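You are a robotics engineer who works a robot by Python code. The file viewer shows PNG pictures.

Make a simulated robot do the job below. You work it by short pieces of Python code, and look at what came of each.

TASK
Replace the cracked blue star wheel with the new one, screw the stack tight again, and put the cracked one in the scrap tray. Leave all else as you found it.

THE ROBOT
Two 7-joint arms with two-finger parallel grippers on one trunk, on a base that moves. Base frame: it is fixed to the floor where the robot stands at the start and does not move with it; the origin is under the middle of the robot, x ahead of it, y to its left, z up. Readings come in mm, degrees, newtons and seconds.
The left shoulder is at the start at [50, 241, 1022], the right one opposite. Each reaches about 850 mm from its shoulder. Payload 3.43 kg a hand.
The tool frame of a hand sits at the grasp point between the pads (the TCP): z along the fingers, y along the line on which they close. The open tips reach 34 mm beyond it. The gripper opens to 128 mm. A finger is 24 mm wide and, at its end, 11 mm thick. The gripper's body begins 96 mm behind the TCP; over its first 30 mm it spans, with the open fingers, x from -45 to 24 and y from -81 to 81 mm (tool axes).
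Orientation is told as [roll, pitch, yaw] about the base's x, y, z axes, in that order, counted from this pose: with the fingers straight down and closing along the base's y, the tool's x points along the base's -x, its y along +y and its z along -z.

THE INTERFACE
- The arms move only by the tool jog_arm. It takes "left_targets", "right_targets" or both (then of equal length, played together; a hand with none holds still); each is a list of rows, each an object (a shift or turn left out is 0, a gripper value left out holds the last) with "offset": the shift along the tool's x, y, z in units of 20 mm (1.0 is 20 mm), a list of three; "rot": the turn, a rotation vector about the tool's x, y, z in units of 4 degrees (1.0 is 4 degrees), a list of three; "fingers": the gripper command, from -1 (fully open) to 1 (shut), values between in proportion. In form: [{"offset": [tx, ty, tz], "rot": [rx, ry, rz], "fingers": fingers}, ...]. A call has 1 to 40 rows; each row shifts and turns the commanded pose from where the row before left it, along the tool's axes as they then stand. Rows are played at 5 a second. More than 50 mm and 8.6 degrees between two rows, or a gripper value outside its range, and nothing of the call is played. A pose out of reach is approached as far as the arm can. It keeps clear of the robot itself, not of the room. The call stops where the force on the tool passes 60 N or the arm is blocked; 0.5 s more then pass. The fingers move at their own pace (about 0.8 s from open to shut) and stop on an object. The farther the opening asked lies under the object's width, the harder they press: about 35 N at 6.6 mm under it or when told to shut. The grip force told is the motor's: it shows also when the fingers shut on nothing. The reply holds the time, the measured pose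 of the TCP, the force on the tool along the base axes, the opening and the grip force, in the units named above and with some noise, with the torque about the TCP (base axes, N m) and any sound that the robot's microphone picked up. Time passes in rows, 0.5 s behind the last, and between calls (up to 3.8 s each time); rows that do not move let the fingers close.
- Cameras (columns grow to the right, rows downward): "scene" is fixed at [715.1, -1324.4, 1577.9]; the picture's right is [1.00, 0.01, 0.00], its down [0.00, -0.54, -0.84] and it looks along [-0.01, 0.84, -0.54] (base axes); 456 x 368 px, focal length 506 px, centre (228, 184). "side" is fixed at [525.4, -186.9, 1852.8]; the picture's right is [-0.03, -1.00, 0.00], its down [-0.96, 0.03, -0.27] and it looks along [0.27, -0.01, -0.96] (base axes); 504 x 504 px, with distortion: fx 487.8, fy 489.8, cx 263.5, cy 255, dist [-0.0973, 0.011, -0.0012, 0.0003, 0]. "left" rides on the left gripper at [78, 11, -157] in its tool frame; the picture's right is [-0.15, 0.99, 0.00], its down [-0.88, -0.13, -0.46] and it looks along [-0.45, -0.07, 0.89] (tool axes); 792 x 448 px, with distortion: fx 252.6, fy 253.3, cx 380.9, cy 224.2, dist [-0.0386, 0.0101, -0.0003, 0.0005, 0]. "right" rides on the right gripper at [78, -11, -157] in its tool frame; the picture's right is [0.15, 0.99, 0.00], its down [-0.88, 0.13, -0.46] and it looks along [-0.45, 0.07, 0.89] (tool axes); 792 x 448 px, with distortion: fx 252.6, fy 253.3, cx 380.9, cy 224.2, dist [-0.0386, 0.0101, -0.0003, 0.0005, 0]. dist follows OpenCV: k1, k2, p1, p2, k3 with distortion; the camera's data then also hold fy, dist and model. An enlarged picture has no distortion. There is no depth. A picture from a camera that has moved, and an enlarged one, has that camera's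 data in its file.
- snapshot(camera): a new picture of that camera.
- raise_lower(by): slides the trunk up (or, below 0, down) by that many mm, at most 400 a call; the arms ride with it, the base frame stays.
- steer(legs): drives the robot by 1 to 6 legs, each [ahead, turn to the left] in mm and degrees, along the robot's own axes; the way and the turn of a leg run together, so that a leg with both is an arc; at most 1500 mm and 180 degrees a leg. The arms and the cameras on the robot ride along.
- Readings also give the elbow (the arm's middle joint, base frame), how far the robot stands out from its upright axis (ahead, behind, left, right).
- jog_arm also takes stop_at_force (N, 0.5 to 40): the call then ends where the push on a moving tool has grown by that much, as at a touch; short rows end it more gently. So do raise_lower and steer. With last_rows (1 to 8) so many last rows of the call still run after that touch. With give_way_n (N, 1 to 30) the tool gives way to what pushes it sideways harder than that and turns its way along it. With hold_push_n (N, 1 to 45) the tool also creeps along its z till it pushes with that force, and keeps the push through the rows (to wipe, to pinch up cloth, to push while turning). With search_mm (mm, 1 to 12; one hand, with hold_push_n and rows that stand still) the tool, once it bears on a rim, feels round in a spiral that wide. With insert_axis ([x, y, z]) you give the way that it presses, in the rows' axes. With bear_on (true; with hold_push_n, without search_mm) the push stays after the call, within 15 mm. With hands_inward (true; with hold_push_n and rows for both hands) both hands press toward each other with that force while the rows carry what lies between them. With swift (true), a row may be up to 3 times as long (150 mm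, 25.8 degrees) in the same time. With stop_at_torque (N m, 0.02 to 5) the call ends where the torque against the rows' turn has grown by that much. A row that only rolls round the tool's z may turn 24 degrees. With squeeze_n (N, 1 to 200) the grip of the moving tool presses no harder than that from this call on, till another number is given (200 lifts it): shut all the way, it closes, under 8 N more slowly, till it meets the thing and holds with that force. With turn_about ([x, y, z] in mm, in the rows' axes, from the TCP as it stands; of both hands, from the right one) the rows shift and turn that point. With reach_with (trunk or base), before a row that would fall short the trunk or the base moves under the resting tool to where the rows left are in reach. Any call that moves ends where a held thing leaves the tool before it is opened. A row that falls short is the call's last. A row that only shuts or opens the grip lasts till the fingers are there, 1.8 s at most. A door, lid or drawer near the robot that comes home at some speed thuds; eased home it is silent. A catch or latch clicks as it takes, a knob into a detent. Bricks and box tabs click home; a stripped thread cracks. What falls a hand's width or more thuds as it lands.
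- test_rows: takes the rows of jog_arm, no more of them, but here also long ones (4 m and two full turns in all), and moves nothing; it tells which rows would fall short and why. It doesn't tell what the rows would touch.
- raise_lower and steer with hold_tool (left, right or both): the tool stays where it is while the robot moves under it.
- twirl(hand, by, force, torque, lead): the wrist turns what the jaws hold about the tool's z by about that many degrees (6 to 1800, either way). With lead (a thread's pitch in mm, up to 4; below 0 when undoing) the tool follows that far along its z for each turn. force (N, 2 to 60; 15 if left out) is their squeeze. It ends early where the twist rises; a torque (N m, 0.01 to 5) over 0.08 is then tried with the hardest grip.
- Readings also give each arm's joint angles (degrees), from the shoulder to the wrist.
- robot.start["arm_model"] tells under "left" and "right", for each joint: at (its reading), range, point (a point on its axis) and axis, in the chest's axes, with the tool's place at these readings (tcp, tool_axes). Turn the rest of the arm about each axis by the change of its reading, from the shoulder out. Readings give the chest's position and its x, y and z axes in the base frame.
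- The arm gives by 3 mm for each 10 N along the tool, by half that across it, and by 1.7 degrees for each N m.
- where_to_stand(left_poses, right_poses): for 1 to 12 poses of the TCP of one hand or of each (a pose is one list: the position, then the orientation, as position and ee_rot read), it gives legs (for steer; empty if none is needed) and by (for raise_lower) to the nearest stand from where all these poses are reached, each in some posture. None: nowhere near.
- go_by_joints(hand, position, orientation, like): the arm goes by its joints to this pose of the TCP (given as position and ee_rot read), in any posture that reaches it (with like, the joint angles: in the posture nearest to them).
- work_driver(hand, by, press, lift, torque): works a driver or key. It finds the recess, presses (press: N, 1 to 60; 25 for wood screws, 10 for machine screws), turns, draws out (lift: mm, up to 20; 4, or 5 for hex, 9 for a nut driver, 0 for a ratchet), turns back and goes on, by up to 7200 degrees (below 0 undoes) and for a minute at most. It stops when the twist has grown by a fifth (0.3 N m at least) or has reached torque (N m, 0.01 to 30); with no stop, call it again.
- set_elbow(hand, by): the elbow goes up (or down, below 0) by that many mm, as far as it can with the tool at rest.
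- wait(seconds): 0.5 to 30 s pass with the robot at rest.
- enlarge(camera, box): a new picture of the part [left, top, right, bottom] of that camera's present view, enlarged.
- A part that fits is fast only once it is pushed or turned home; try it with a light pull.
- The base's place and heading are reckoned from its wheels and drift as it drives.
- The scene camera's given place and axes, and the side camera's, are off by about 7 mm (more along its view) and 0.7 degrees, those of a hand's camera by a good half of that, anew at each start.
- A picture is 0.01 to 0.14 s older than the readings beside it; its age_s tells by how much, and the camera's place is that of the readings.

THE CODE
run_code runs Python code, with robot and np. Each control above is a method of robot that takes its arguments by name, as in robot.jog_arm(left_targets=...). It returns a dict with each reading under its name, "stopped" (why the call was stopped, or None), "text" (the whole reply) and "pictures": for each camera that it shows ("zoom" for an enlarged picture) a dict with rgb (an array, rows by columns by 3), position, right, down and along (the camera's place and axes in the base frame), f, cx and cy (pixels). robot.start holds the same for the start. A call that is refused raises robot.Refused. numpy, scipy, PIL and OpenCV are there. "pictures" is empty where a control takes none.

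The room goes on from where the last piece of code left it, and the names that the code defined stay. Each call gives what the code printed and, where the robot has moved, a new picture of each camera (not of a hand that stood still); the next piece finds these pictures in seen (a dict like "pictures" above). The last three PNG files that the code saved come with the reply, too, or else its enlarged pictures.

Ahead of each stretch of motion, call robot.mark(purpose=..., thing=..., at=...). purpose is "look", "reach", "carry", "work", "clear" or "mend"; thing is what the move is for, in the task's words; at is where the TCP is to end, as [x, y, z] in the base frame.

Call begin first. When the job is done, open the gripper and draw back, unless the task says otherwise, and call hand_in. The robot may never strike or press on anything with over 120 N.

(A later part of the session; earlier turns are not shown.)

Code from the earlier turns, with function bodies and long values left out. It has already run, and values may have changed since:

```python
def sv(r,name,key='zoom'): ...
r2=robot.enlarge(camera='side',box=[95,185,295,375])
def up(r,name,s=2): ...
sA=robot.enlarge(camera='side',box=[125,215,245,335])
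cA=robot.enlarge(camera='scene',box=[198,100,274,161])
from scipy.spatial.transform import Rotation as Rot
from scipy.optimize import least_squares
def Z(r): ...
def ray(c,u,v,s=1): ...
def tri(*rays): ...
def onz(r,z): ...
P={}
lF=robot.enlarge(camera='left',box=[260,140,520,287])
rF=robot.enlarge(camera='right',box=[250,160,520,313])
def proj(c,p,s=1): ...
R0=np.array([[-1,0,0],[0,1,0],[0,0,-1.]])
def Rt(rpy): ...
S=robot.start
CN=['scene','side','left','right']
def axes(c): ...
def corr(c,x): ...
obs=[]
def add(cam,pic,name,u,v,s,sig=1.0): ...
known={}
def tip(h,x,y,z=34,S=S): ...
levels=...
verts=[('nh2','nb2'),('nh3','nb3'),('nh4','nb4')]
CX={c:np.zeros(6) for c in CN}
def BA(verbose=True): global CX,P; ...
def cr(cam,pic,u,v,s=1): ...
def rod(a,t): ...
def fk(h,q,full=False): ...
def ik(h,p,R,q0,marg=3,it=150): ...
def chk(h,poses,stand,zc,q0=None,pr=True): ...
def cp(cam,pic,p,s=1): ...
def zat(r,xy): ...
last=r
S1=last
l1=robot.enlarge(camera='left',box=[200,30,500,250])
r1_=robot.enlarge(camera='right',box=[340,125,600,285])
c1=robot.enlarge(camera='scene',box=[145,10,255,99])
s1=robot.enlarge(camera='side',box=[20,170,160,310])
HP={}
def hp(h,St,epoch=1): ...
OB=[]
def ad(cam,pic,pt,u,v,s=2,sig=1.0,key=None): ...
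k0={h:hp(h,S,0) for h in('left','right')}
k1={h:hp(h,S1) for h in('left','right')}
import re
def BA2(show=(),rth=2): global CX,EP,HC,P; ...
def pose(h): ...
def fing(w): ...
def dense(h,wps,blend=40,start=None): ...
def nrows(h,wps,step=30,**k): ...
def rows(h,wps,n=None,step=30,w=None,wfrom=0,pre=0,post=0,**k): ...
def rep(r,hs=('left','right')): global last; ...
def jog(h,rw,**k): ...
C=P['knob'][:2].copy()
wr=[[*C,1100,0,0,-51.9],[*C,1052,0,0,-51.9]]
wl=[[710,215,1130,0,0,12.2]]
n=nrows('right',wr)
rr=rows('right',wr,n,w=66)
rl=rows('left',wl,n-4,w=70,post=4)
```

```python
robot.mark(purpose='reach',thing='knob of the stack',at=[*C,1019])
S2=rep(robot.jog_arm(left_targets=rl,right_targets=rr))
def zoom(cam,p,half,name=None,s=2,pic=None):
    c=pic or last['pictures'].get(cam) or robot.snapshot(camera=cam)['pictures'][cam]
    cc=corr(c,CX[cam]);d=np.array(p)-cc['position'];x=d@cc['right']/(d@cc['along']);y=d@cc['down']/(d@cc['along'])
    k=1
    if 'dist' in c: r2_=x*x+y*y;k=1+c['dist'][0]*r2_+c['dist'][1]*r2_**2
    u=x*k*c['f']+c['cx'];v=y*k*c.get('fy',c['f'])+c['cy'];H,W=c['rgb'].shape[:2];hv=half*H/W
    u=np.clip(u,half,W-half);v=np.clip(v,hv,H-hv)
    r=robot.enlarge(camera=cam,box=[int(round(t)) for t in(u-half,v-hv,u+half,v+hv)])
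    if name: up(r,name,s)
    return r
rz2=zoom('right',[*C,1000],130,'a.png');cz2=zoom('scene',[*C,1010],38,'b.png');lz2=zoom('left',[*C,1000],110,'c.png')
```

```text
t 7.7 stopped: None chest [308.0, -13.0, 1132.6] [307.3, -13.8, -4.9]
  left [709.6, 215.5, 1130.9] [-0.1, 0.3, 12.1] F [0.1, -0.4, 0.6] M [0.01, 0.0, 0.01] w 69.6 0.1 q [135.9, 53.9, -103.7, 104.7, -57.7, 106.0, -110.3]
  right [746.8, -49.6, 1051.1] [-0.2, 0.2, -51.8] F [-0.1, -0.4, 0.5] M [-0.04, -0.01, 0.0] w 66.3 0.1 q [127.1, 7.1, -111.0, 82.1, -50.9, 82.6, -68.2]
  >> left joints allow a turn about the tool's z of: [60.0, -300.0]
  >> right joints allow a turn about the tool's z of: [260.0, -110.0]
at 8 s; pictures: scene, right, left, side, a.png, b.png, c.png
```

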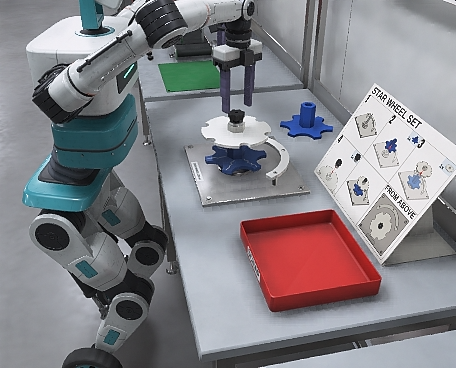

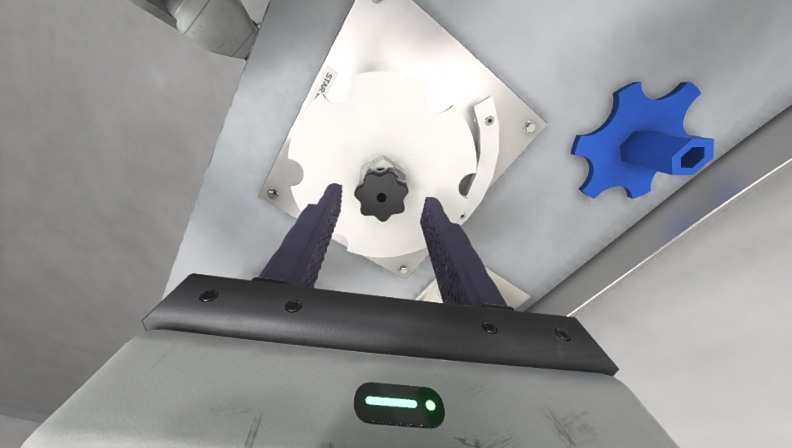

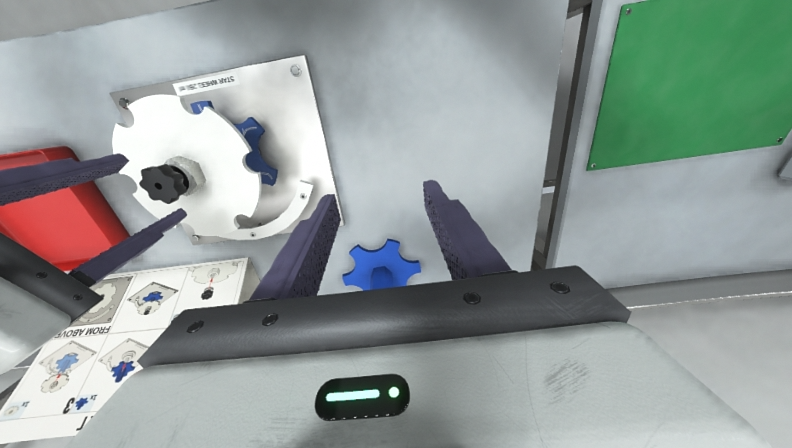

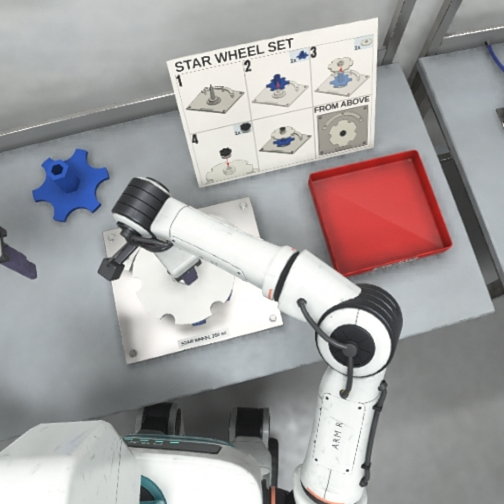

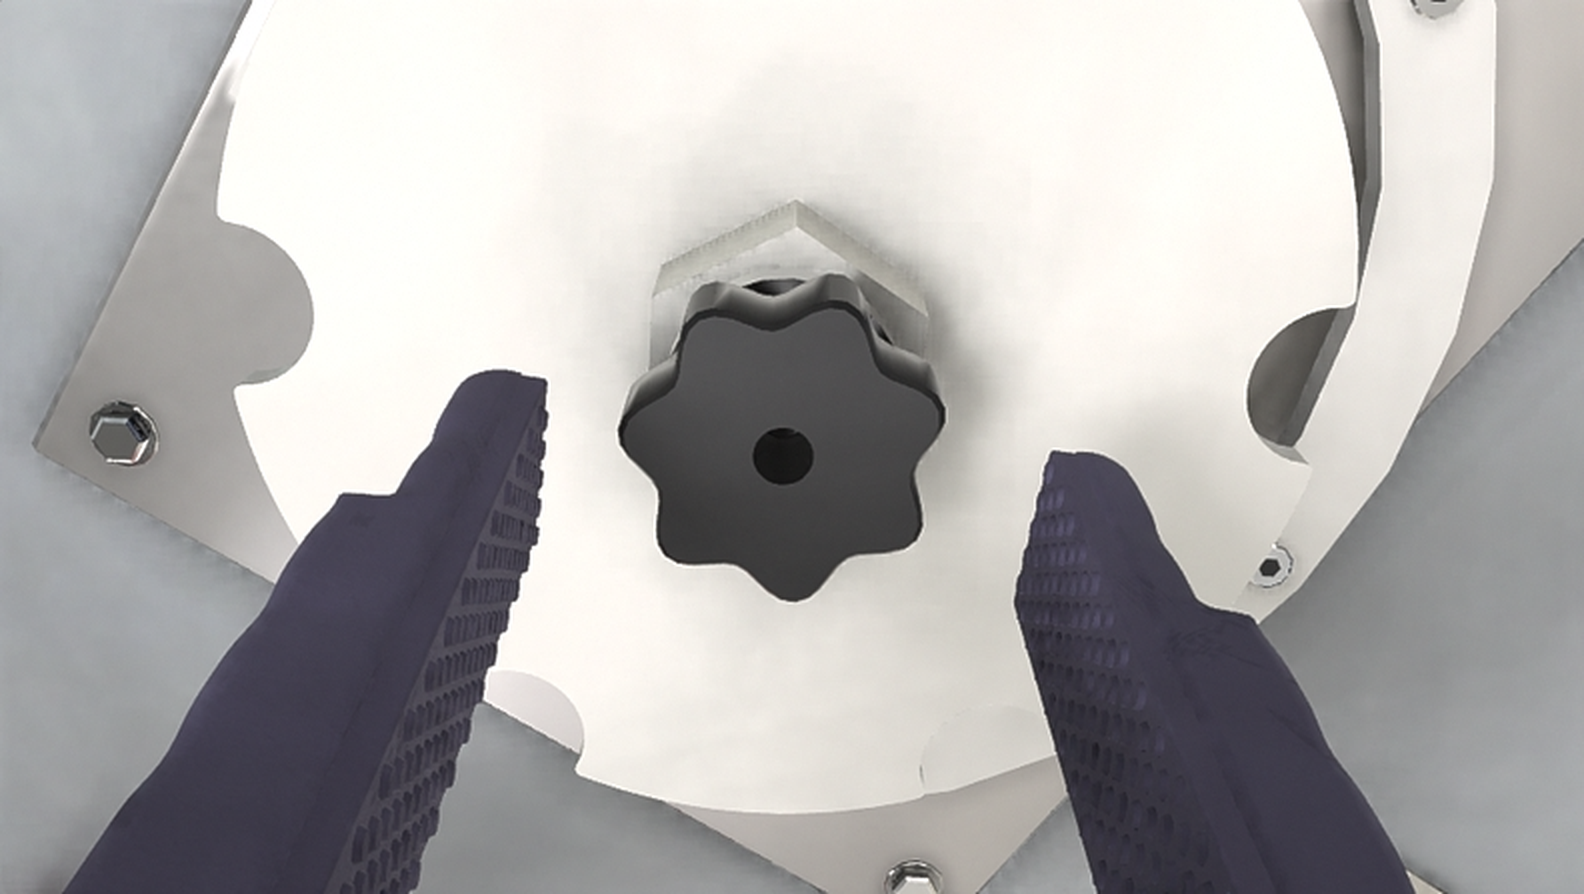

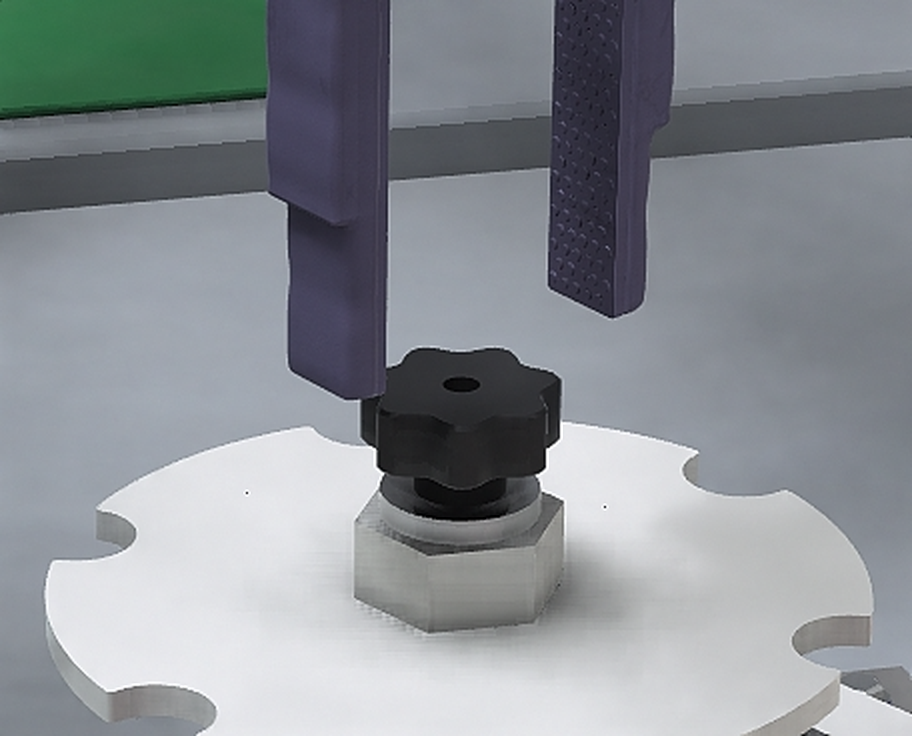

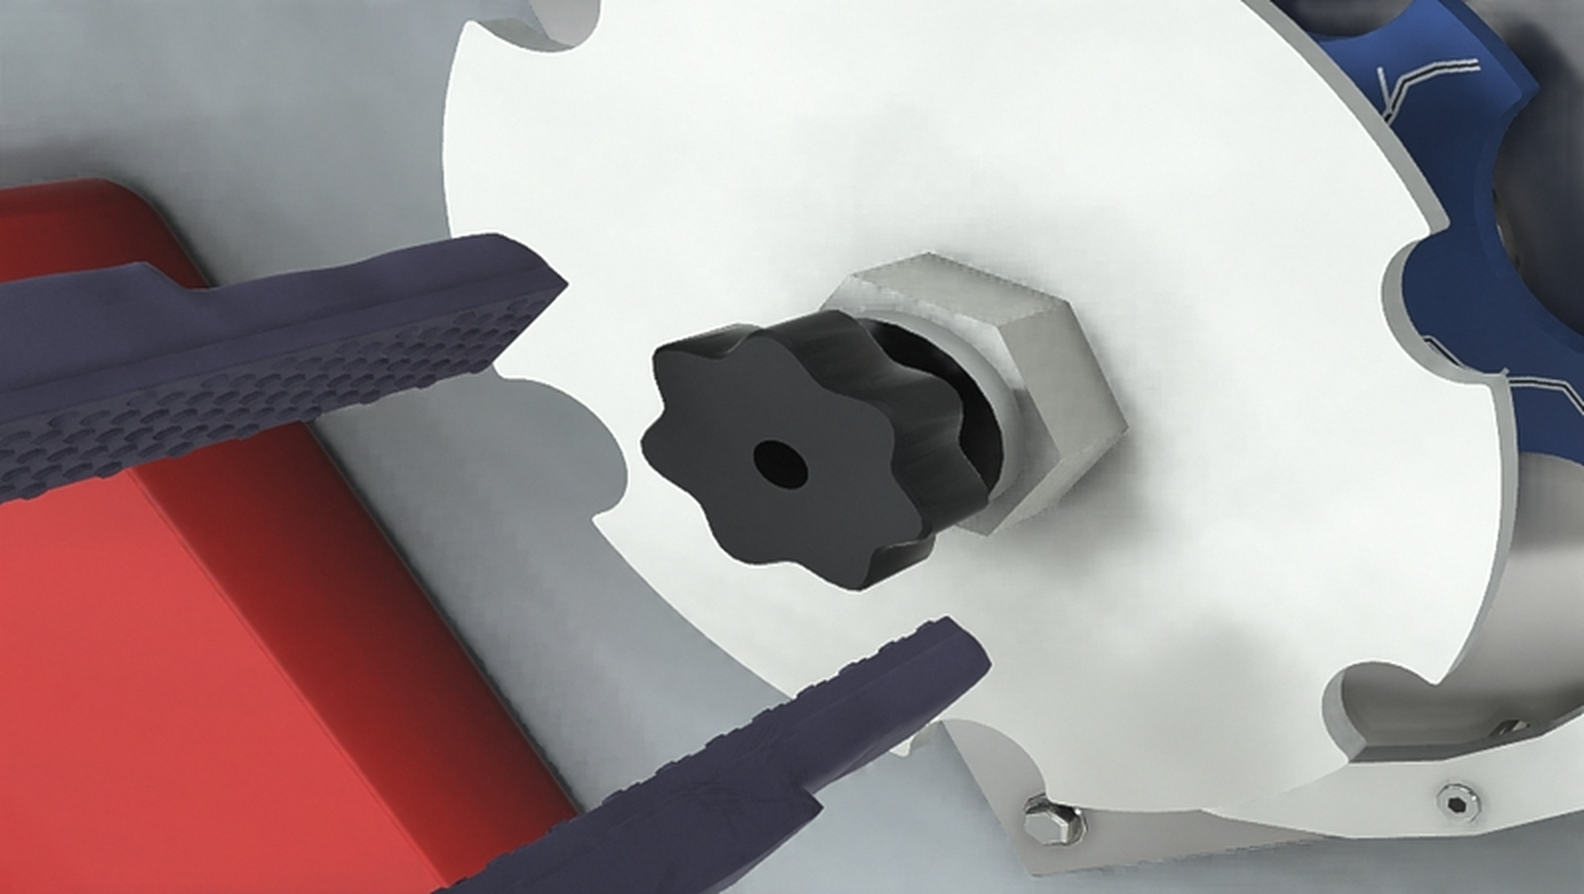

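```python
k2={h:hp(h,S2) for h in('left','right')};kr=k2['right'];hw=33.1
for n,uv in {'knob':(782,456),'rail1':(1270,567),'b_nr':(116,436),'w5':(233,389),'w6':(218,216),'w3':(577,772),'w7':(1310,465),'w8':(1354,304),(kr,(12,-hw,34)):(547,380),(kr,(12,hw,34)):(1051,451),(kr,(-12,hw,34)):(1014,602)}.items(): ad('right',rz2,n,*uv,key=kr,sig=1.3)
for n,uv in {'knob':(780,465),'rail2':(1457,805),'w10':(1438,685),'w9':(1351,764),'w12':(1433,232),'w11':(1490,385),'w3':(466,21),'w1':(592,517),(kr,(12,-hw,34)):(569,285),(kr,(12,hw,34)):(949,616),(kr,(-12,-hw,34)):(490,366)}.items(): ad('left',lz2,n,*uv,key=k2['left'],sig=1.5)
for n,uv in {'knob':(461,384),(kr,(-12,hw,34)):(612,318),(kr,(12,hw,34)):(548,289),(kr,(-12,-hw,34)):(386,393)}.items(): ad('scene',cz2,n,*uv)
BA2(['knob','w1','w2','p_nl','p_nr','nh1','nh4','nt_bb'])
rz3=zoom('right',[993,235,850],140,'a.png')
for n in P:
    if n[0]=='n': print(n,cp('right',rz3,P[n],2))
print(robot.snapshot(camera='right')['text'])
print(Z(rz3)['position'],Z(rz2)['position'],S2['pictures']['right']['position'])
for St in(S,S1,S2):
  for h in('left','right'):
    if h in St['pictures']: print(h,Rt(St[h+'_ee_rot']).T@(St['pictures'][h]['position']-np.array(St[h+'_position'])))
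```

```text
scene [ -9.22  -3.34 -13.77   0.17   1.03   0.28] [2.83 2.01 3.23 0.09 0.11 0.08]
side [ 2.79  1.85 -1.25 -0.06  0.3   0.29] [1.78 1.54 1.47 0.1  0.11 0.11]
left [-0.48  0.95  3.11 -0.06  0.18 -0.  ] [0.51 0.49 0.53 0.11 0.12 0.1 ]
right [-2.04 -2.67  0.86 -0.35 -0.13  0.22] [0.51 0.5  0.64 0.12 0.12 0.12]
epoch [ 0.61  0.28 -0.08] rms 13.865744938783415
('left', 0.0) [ 0.02 -0.25 -0.47  0.01  0.07 -0.03]
('right', 0.0) [-0.02  0.25 -0.53  0.04  0.09  0.05]
('left', 4.0) [-0.23  0.16  0.09 -0.01 -0.03  0.08]
('right', 4.0) [ 0.79 -0.1   0.06 -0.05 -0.08  0.33]
('left', 7.7) [ 0.19  0.46 -0.22  0.02 -0.03  0.  ]
('right', 7.7) [ -0.59  -0.47   2.14  -0.08  -0.06 -54.13]
res side w7 [-3.36 -0.96]
res side w8 [-2.11 -0.08]
res scene p_nl [ 2.41 -1.12]
res right (('right', 0.0), (12, 64, 34)) [-1.1  -2.73]
res scene (('right', 4.0), (-12, 64, 34)) [-3.07 -0.45]
res scene (('left', 4.0), (-12, 64, 34)) [ 0.1  -2.22]
res right knob [ 2.52 -0.41]
res right b_nr [190.52 141.55]
res right w5 [ -0.81 -18.55]
res right w6 [  5.34 -17.98]
res right w3 [-14.11  -7.82]
res right w7 [-5.68 14.32]
res right w8 [-0.84 15.86]
res right (('right', 7.7), (12, -33.1, 34)) [4.74 2.52]
res right (('right', 7.7), (-12, 33.1, 34)) [1.06 3.25]
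res left (('right', 7.7), (12, -33.1, 34)) [65.87 15.16]
res left (('right', 7.7), (12, 33.1, 34)) [-53.84  25.01]
res left (('right', 7.7), (-12, -33.1, 34)) [ 35.86 -29.51]
res scene (('right', 7.7), (-12, 33.1, 34)) [-9.91 23.8 ]
res scene (('right', 7.7), (12, 33.1, 34)) [34.17 17.57]
res scene (('right', 7.7), (-12, -33.1, 34)) [-36.24 -30.52]
knob [ 745.29  -48.64 1004.56] [0.47 0.48 0.67]
w1 [ 780.92 -139.75  951.65] [0.59 0.62 0.73]
w2 [ 751.49 -146.3   951.7 ] [0.59 0.62 0.73]
p_nl [585.18  89.07 828.7 ] [0.74 0.76 1.02]
p_nr [ 656.07 -239.55  828.7 ] [0.81 0.86 1.02]
nh1 [1020.53  231.33  902.71] [1.07 1.18 1.24]
nh4 [971.23 242.66 902.69] [0.98 1.14 1.23]
nt_bb [1008.48  148.17  816.77] [1.05 1.17 1.52]
nb2 [649.89 519.55]
nb3 [637.8  435.76]
nb4 [723.53 348.  ]
nh1 [1059.2   593.32]
nh2 [945.32 595.25]
nh3 [940.36 495.07]
nh4 [1056.21  389.  ]
nh5 [1176.91  387.71]
nh6 [1176.52  493.53]
nt_a [489.4  731.95]
nt_b [422.23 687.62]
nt_bb [400.   677.19]
nt_c [377.9  491.48]
nt_cb [355.15 483.97]
nt_d [415.01 384.83]
taken
Traceback (most recent call last):
  File "code20", line 11, in <module>
    print(Z(rz3)['position'],Z(rz2)['position'],S2['pictures']['right']['position'])
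                                                ~~~~~~~~~~~~~~^^^^^^^^^
KeyError: 'right'
at 8 s; pictures: a.png
```

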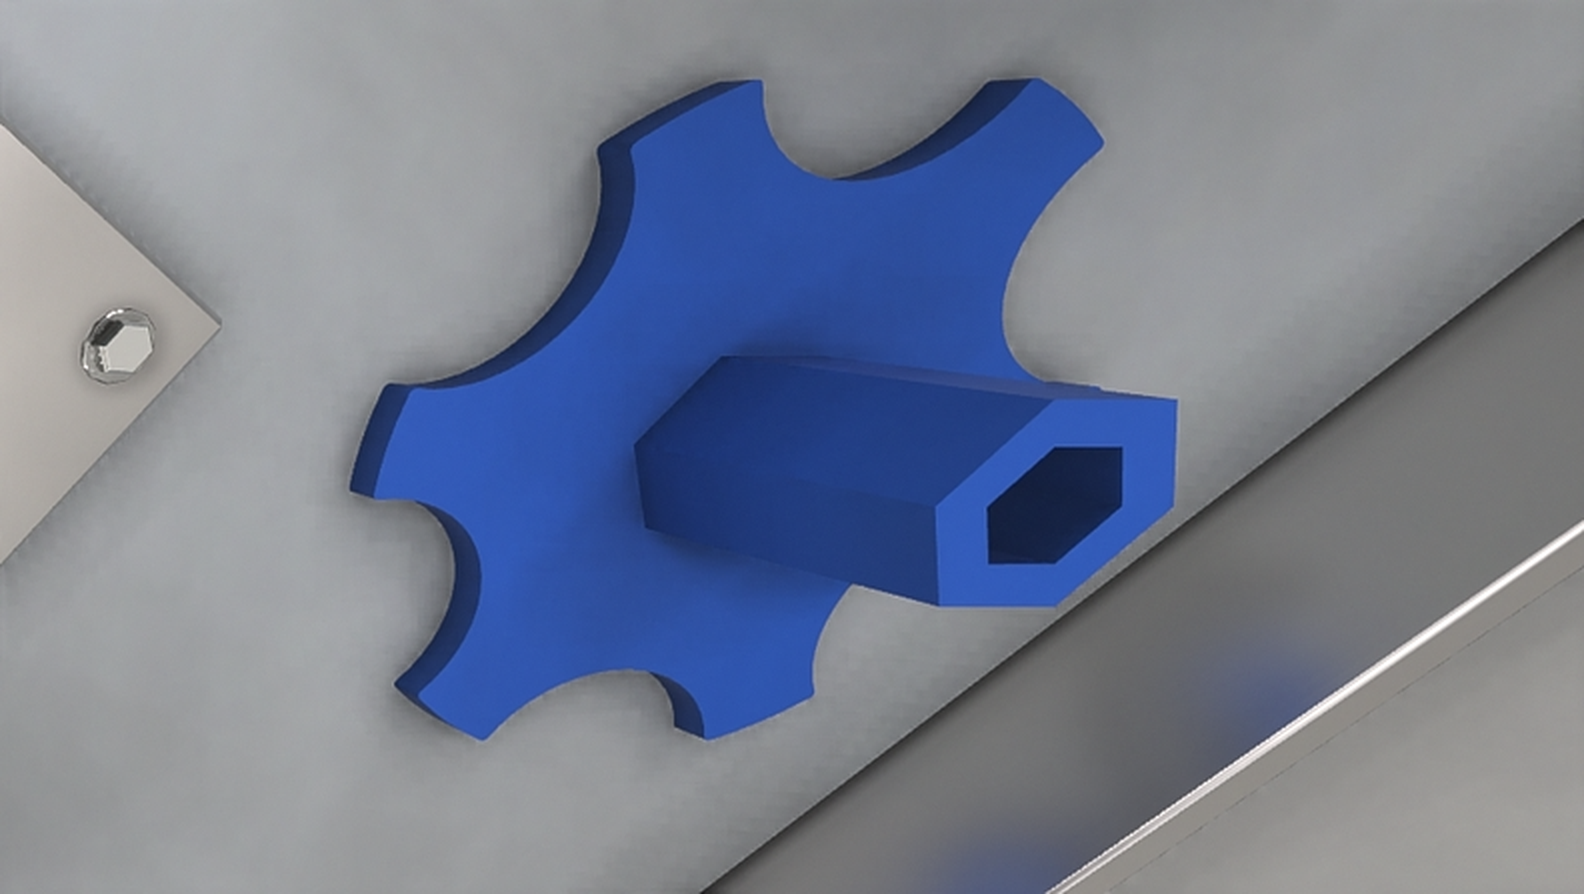

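```python
mp={'w5':'w3','w6':'w4','w3':'w1','w7':'w9','w8':'w10','rail1':'rail2'}
OB=[(o[0],o[1],o[2],mp.get(o[3],o[3]) if o[1] is Z(rz2) else o[3],*o[4:]) for o in OB]
for n,uv in dict(nb2=(646,527),nb3=(634,444),nb4=(721,356),nh1=(1056,606),nh2=(941,606),nh3=(936,506),nh4=(1054,400),nh5=(1178,400),nh6=(1175,506),nt_a=(485,741),nt_b=(418,695),nt_bb=(394,684),nt_c=(373,497),nt_cb=(349,490),nt_d=(411,390),b_fl=(127,349),p_fl=(220,327)).items(): ad('right',rz3,n,*uv,key=kr,sig=1.3)
BA2(['knob','w1','w2','p_nl','p_nr','nh1','nh4','nt_bb'])
print(Z(rz3)['position'],Z(rz2)['position'])
for St,h,c in((S,'left',lF),(S,'right',rF),(S1,'left',l1),(S1,'right',r1_),(S2,'left',lz2),(S2,'right',rz2),(S2,'right',rz3)):
    print(h,Rt(St[h+'_ee_rot']).T@(Z(c)['position']-np.array(St[h+'_position'])),Rot.from_matrix(Rt(St[h+'_ee_rot']).T@axes(c)).as_rotvec(degrees=True))
```

```text
scene [-10.88  -1.9   -7.31   0.31   1.06   0.35] [2.54 1.89 2.75 0.08 0.1  0.08]
side [ 1.63  1.72  0.03 -0.13  0.37  0.41] [1.58 1.44 1.38 0.09 0.1  0.09]
left [-0.23  1.08  2.93 -0.02  0.09  0.  ] [0.49 0.47 0.51 0.1  0.11 0.09]
right [-1.72 -2.29  0.57 -0.34 -0.1  -0.09] [0.42 0.42 0.52 0.1  0.1  0.1 ]
epoch [ 1.59  1.96 -0.26] rms 0.6882020917836597
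('left', 0.0) [-0.2  -0.19 -0.16 -0.01  0.04 -0.01]
('right', 0.0) [ 0.21  0.21 -0.09  0.02  0.07 -0.03]
('left', 4.0) [-0.52 -0.05  0.08 -0.03 -0.03  0.02]
('right', 4.0) [ 0.59  0.06  0.14  0.03 -0.02  0.03]
('left', 7.7) [ 0.01 -0.3  -0.13  0.01  0.02  0.01]
('right', 7.7) [ 0.02  0.31  0.14 -0.1  -0.04 -0.03]
res scene p_nl [ 2.16 -0.82]
res right (('right', 0.0), (12, -64, 34)) [-1.96 -2.2 ]
res right (('right', 0.0), (-12, -64, 34)) [-2.13 -1.26]
res right (('right', 0.0), (-12, 64, 34)) [-3.01 -0.98]
res right (('right', 0.0), (12, 64, 34)) [-2.11 -2.61]
res scene (('right', 4.0), (-12, 64, 34)) [-2.33 -0.5 ]
res right (('right', 7.7), (12, -33.1, 34)) [4.1  1.18]
res right (('right', 7.7), (-12, 33.1, 34)) [-0.23  2.83]
res left (('right', 7.7), (-12, -33.1, 34)) [-0.13  2.93]
res scene (('right', 7.7), (-12, -33.1, 34)) [ 3.32 -0.2 ]
knob [ 744.45  -49.03 1005.78] [0.42 0.44 0.5 ]
w1 [ 779.62 -139.8   953.21] [0.51 0.54 0.53]
w2 [ 750.31 -146.31  953.27] [0.54 0.57 0.53]
p_nl [584.81  88.45 831.08] [0.67 0.71 0.78]
p_nr [ 654.98 -239.2   831.07] [0.73 0.8  0.78]
nh1 [1018.36  228.78  905.45] [0.93 0.96 0.91]
nh4 [969.27 240.2  905.42] [0.85 0.92 0.9 ]
nt_bb [1006.1   145.98  819.74] [0.92 0.95 1.19]
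[ 690.1    4.9 1209.3] [ 690.1    4.9 1209.3]
left [  78.48   11.3  -157.76] [-20.23 -23.24  96.34]
right [  77.57   -9.45 -157.5 ] [-22.34 -19.38  79.98]
left [  79.86   12.08 -157.1 ] [-20.21 -23.25  96.43]
right [  75.25   -9.12 -156.12] [-22.22 -19.23  79.99]
left [  77.46   10.53 -156.82] [-20.1  -23.38  96.22]
right [  78.44  -11.41 -157.89] [-22.32 -19.24  80.14]
right [  78.44  -11.41 -157.89] [-22.32 -19.24  80.14]
at 8 s; pictures: none, as the robot has not moved
```

```python
def mount(h):
    sg=1 if h=='left' else -1;az=np.radians(8.37)*sg;ti=np.radians(27.1)
    al=np.array([-np.sin(ti)*np.cos(az),-np.sin(ti)*np.sin(az),np.cos(ti)]);ri=np.array([-np.sin(az),np.cos(az),0])
    return np.array([78,11.4*sg,-157.3]),np.array([ri,np.cross(al,ri),al]).T
def toolpose(h,c):
    m,M=mount(h);R=axes(c)@M.T;return np.array(Z(c)['position'])-R@m,R
def rpy(R): return Rot.from_matrix(R@R0.T).as_euler('xyz',degrees=True)
for St,h,c in((S,'left',lF),(S,'right',rF),(S1,'left',l1),(S1,'right',r1_),(S2,'left',lz2),(S2,'right',rz2)):
    p,R=toolpose(h,c);k=(h,St['t']);print(k,p-HP[k][0],rpy(R)-St[h+'_ee_rot']);HP[k]=(p,R,HP[k][2])
BA2(['knob','w1','w2','p_nl','p_nr','nh1','nh4','nt_bb'])
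for i in range(3):
    c=robot.snapshot(camera='right')['pictures']['right'];p,R=toolpose('right',c);print(p,rpy(R),c['age_s'])
print(onz(cr('right',rz2,782,456,2),P['knob'][2]))
rz4=zoom('right',[*C,1000],130,'a.png');print(cp('right',rz4,P['knob'],2))
```

```text
('left', 0.0) [-0.11  0.14  0.63] [ 0.09 -0.13 -0.  ]
('right', 0.0) [0.64 1.8  0.3 ] [-0.05 -0.08 -0.01]
('left', 4.0) [-1.46  0.96 -0.05] [ 0.1  -0.12 -0.09]
('right', 4.0) [ 2.67  1.94 -1.32] [-0.04  0.1   0.01]
('left', 7.7) [ 1.11 -0.84 -0.29] [-0.1  -0.13  0.07]
('right', 7.7) [-0.35  0.39  0.55] [ 0.05  0.04 -0.13]
scene [-6.54 -1.88 -2.    0.37  0.91  0.29] [2.32 1.88 2.64 0.08 0.09 0.07]
side [-0.63  1.47  1.72 -0.11  0.44  0.25] [1.55 1.39 1.3  0.09 0.1  0.09]
left [-0.1   1.32  2.63  0.02  0.12 -0.06] [0.48 0.47 0.49 0.1  0.11 0.09]
right [-1.07 -2.4   0.75 -0.43 -0.08 -0.18] [0.41 0.41 0.44 0.1  0.09 0.09]
epoch [ 2.48  0.69 -0.2 ] rms 0.5235711587374545
('left', 0.0) [-0.18 -0.16 -0.08 -0.03  0.02 -0.01]
('right', 0.0) [ 0.19  0.16 -0.21  0.03  0.06 -0.02]
('left', 4.0) [ 0.07 -0.14 -0.19 -0.02  0.01  0.03]
('right', 4.0) [ 0.11  0.07  0.51  0.02 -0.09  0.01]
('left', 7.7) [-0.08 -0.4  -0.18  0.02 -0.    0.01]
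('right', 7.7) [-0.05  0.47  0.19 -0.06  0.03  0.02]
res scene p_nl [ 2.13 -0.72]
knob [ 744.61  -48.41 1006.43] [0.4  0.44 0.5 ]
w1 [ 779.85 -138.87  954.02] [0.49 0.53 0.53]
w2 [ 750.64 -145.41  954.06] [0.52 0.57 0.53]
p_nl [585.    88.21 832.47] [0.65 0.71 0.77]
p_nr [ 655.68 -238.48  832.47] [0.69 0.79 0.77]
nh1 [1016.54  228.76  906.79] [0.9  0.94 0.9 ]
nh4 [967.61 239.96 906.77] [0.82 0.91 0.89]
nt_bb [1004.56  146.21  821.44] [0.89 0.94 1.17]
[ 746.45  -49.21 1051.65] [ -0.15   0.24 -51.93] 0.042
[ 746.45  -49.21 1051.65] [ -0.15   0.24 -51.93] 0.042
[ 746.45  -49.21 1051.65] [ -0.15   0.24 -51.93] 0.042
[ 744.5   -48.87 1006.43]
[797.55 466.48]
at 8 s; pictures: a.png
```

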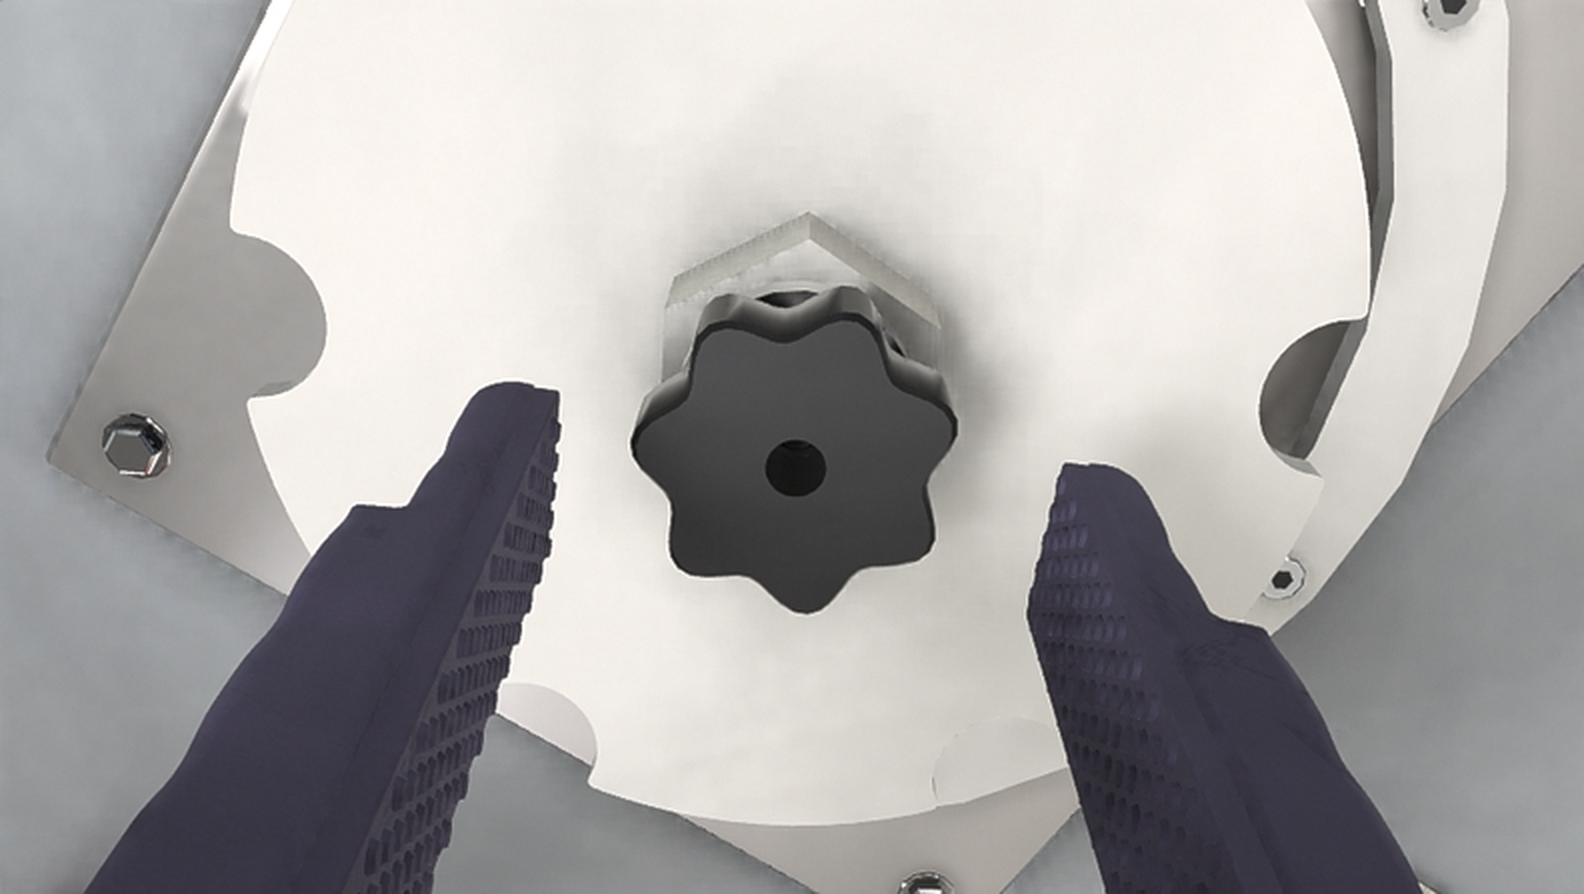

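```python
def pose(h): return toolpose(h,robot.snapshot(camera=h)['pictures'][h])
def pp(h):
    p,R=pose(h);print(h,'pose',p,rpy(R));return p,R
C=np.array([744.55,-48.7])
r=jog('right',rows('right',[[*C,1019,0,0,-51.9]],n=4,w=56));pp('right')
p,R=pose('right')
if np.linalg.norm(p[:2]-C)<1.5 and not r['stopped']:
    robot.mark(purpose='work',thing='knob of the stack',at=[*C,1021])
    r=rep(robot.twirl(hand='right',by=-360,force=30,torque=3,lead=-1.25),('right',));pp('right')
rz5=zoom('right',[*C,1000],130,'a.png');cz5=zoom('scene',[*C,1010],38,'b.png');lz5=zoom('left',[*C,1000],110,'c.png')
```

```text
t 8.9 stopped: None chest [308.1, -13.0, 1132.6] [307.3, -13.8, -4.9]
  right [745.5, -49.0, 1020.7] [0.2, -0.2, -51.9] F [0.8, 0.8, 0.2] M [-0.03, -0.01, -0.01] w 56.3 0.0 q [124.9, 7.3, -112.4, 85.6, -53.6, 78.3, -66.0]
  >> right joints allow a turn about the tool's z of: [260.0, -110.0]
right pose [ 745.28  -48.08 1018.23] [  0.16  -0.22 -51.83]
t 26.2 stopped: None chest [308.1, -13.0, 1132.6] [307.3, -13.8, -4.9]
  right [746.1, -51.2, 1022.3] [0.6, -0.3, -52.1] F [-0.7, -1.0, -0.2] M [-0.01, 0.0, 0.02] w 71.1 0.2 q [110.5, 11.0, -93.3, 86.0, -70.5, 91.8, -58.5]
  >> left_mean force: [0.25, 0.16, 0.0]
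  >> right_mean force: [-0.47, -0.12, -1.44]
  >> fingers rolled: -360.0
  >> strokes: 4
right pose [ 745.08  -49.73 1020.89] [  0.45  -0.22 -52.07]
at 26 s; pictures: scene, right, side, a.png, b.png, c.png
```

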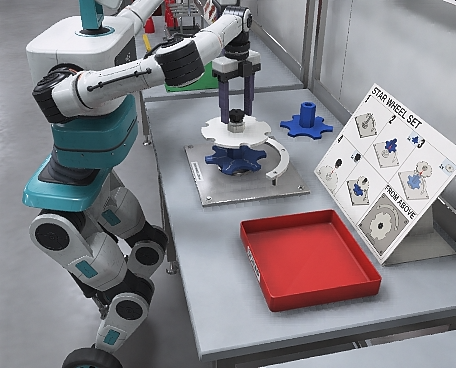

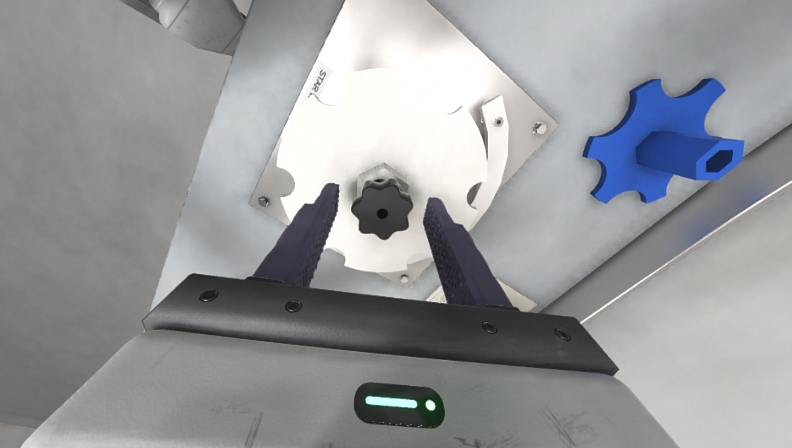

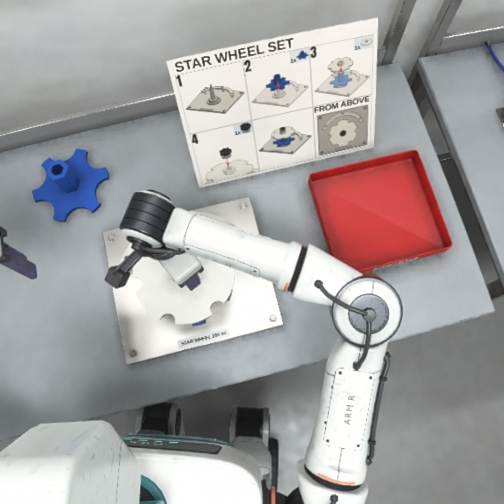

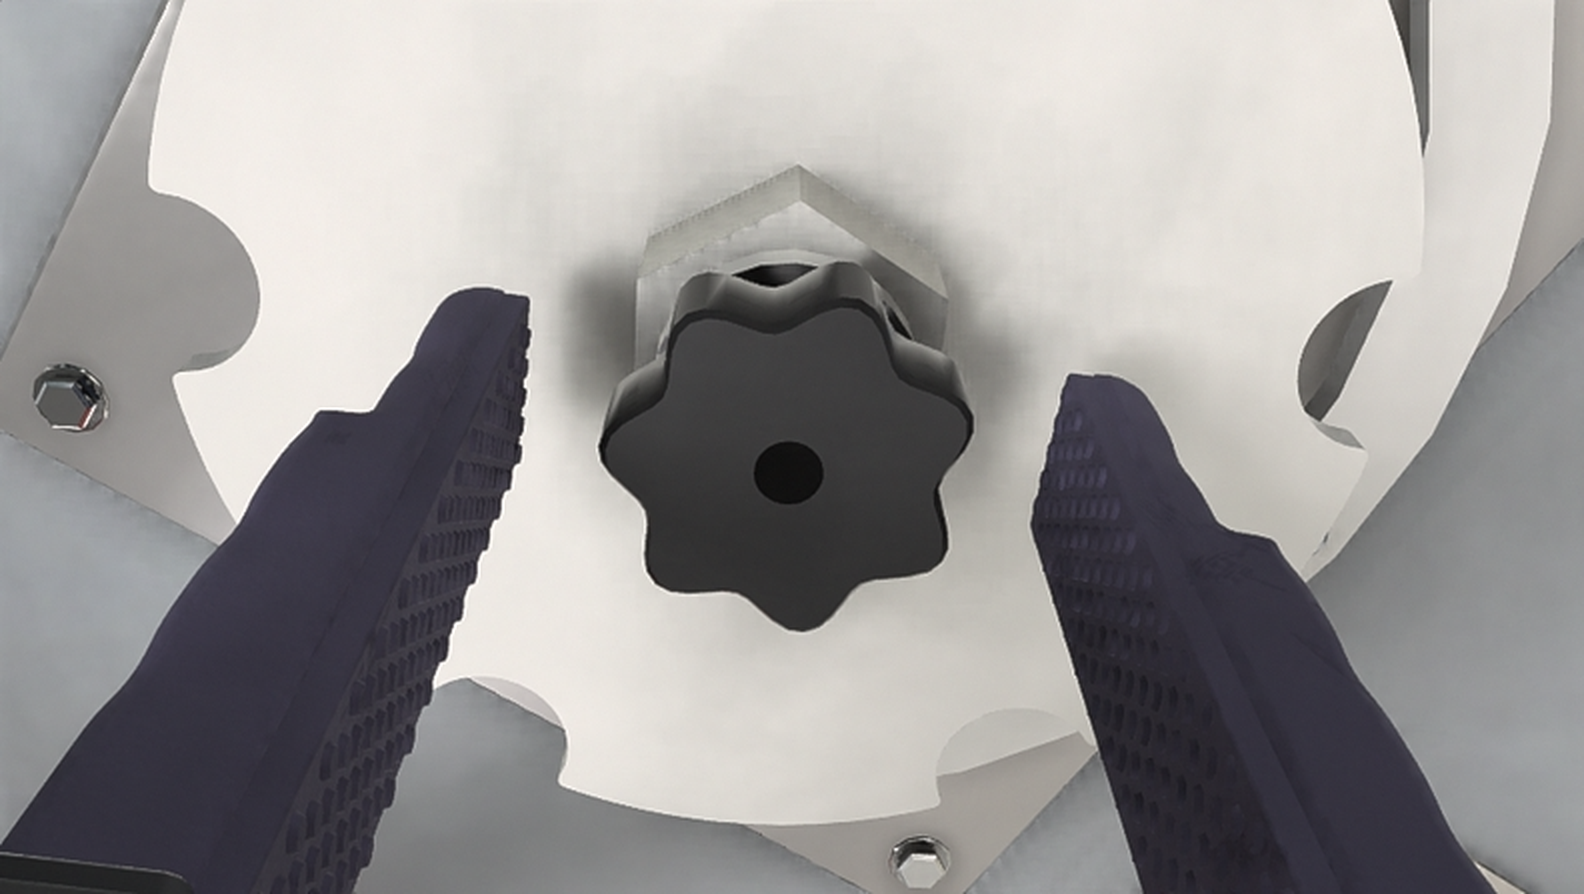

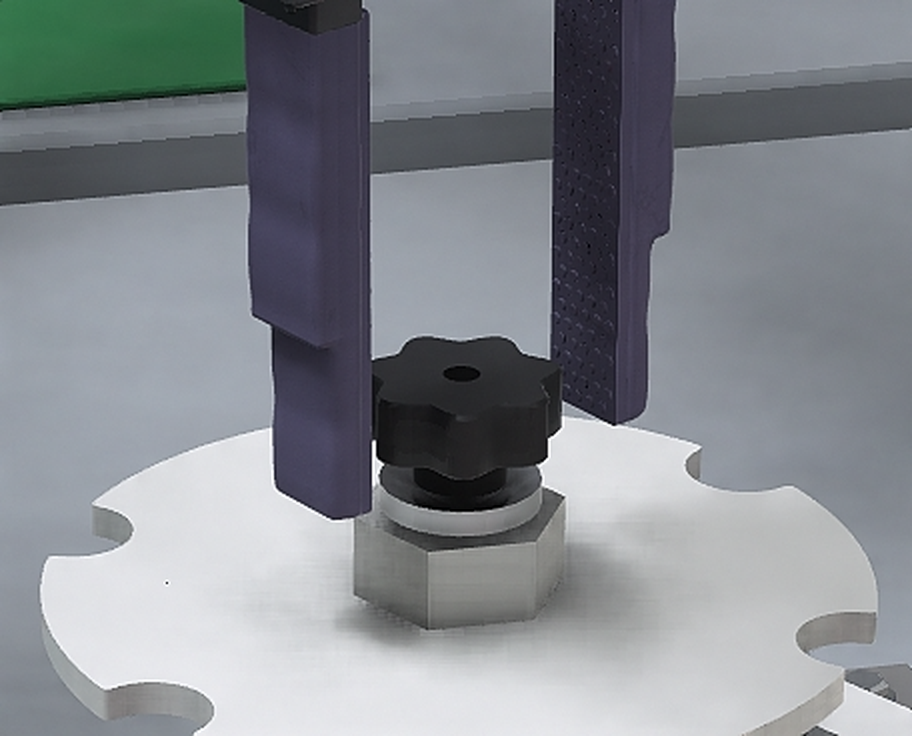

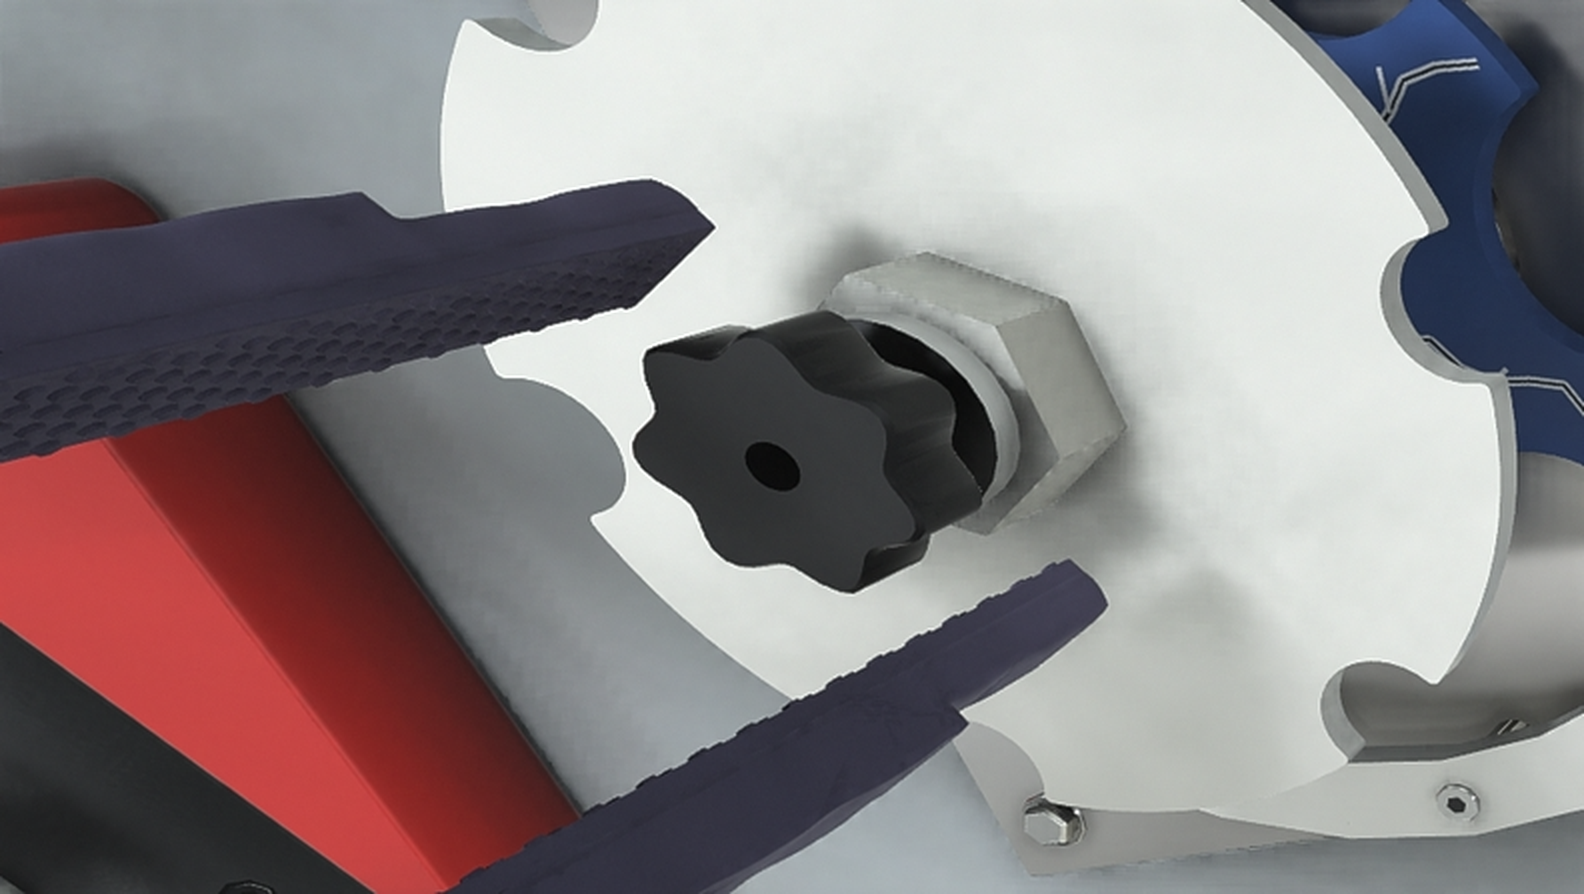

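```python
print(zat(cr('scene',cA,461,150,2),C),zat(cr('scene',cz2,461,384,2),C),zat(cr('scene',cz5,461,373,2),C))
robot.mark(purpose='work',thing='knob of the stack',at=[*C,1028])
r=rep(robot.twirl(hand='right',by=-1800,force=25,torque=3,lead=-1.25),('right',));pp('right')
rz6=zoom('right',[*C,1000],130,'a.png');cz6=zoom('scene',[*C,1010],38,'b.png');lz6=zoom('left',[*C,1000],110,'c.png')
```

```text
[ 744.59  -48.7  1006.6 ] [ 744.61  -48.7  1006.56] [ 744.57  -48.7  1007.84]
t 74.9 stopped: it has come off its thread and is still held chest [308.4, -13.1, 1134.0] [307.3, -13.8, -4.9]
  right [744.7, -49.5, 1029.8] [-0.1, -0.4, 38.6] F [0.4, 0.2, -1.1] M [0.0, 0.01, 0.01] w 46.8 23.3 q [101.5, 10.3, -80.6, 85.3, -79.8, 102.0, -147.0]
  >> fingers rolled: -1170.0
  >> strokes: 8
right pose [ 745.14  -47.19 1029.47] [-0.12 -0.36 38.68]
at 75 s; pictures: scene, right, side, a.png, b.png, c.png
```

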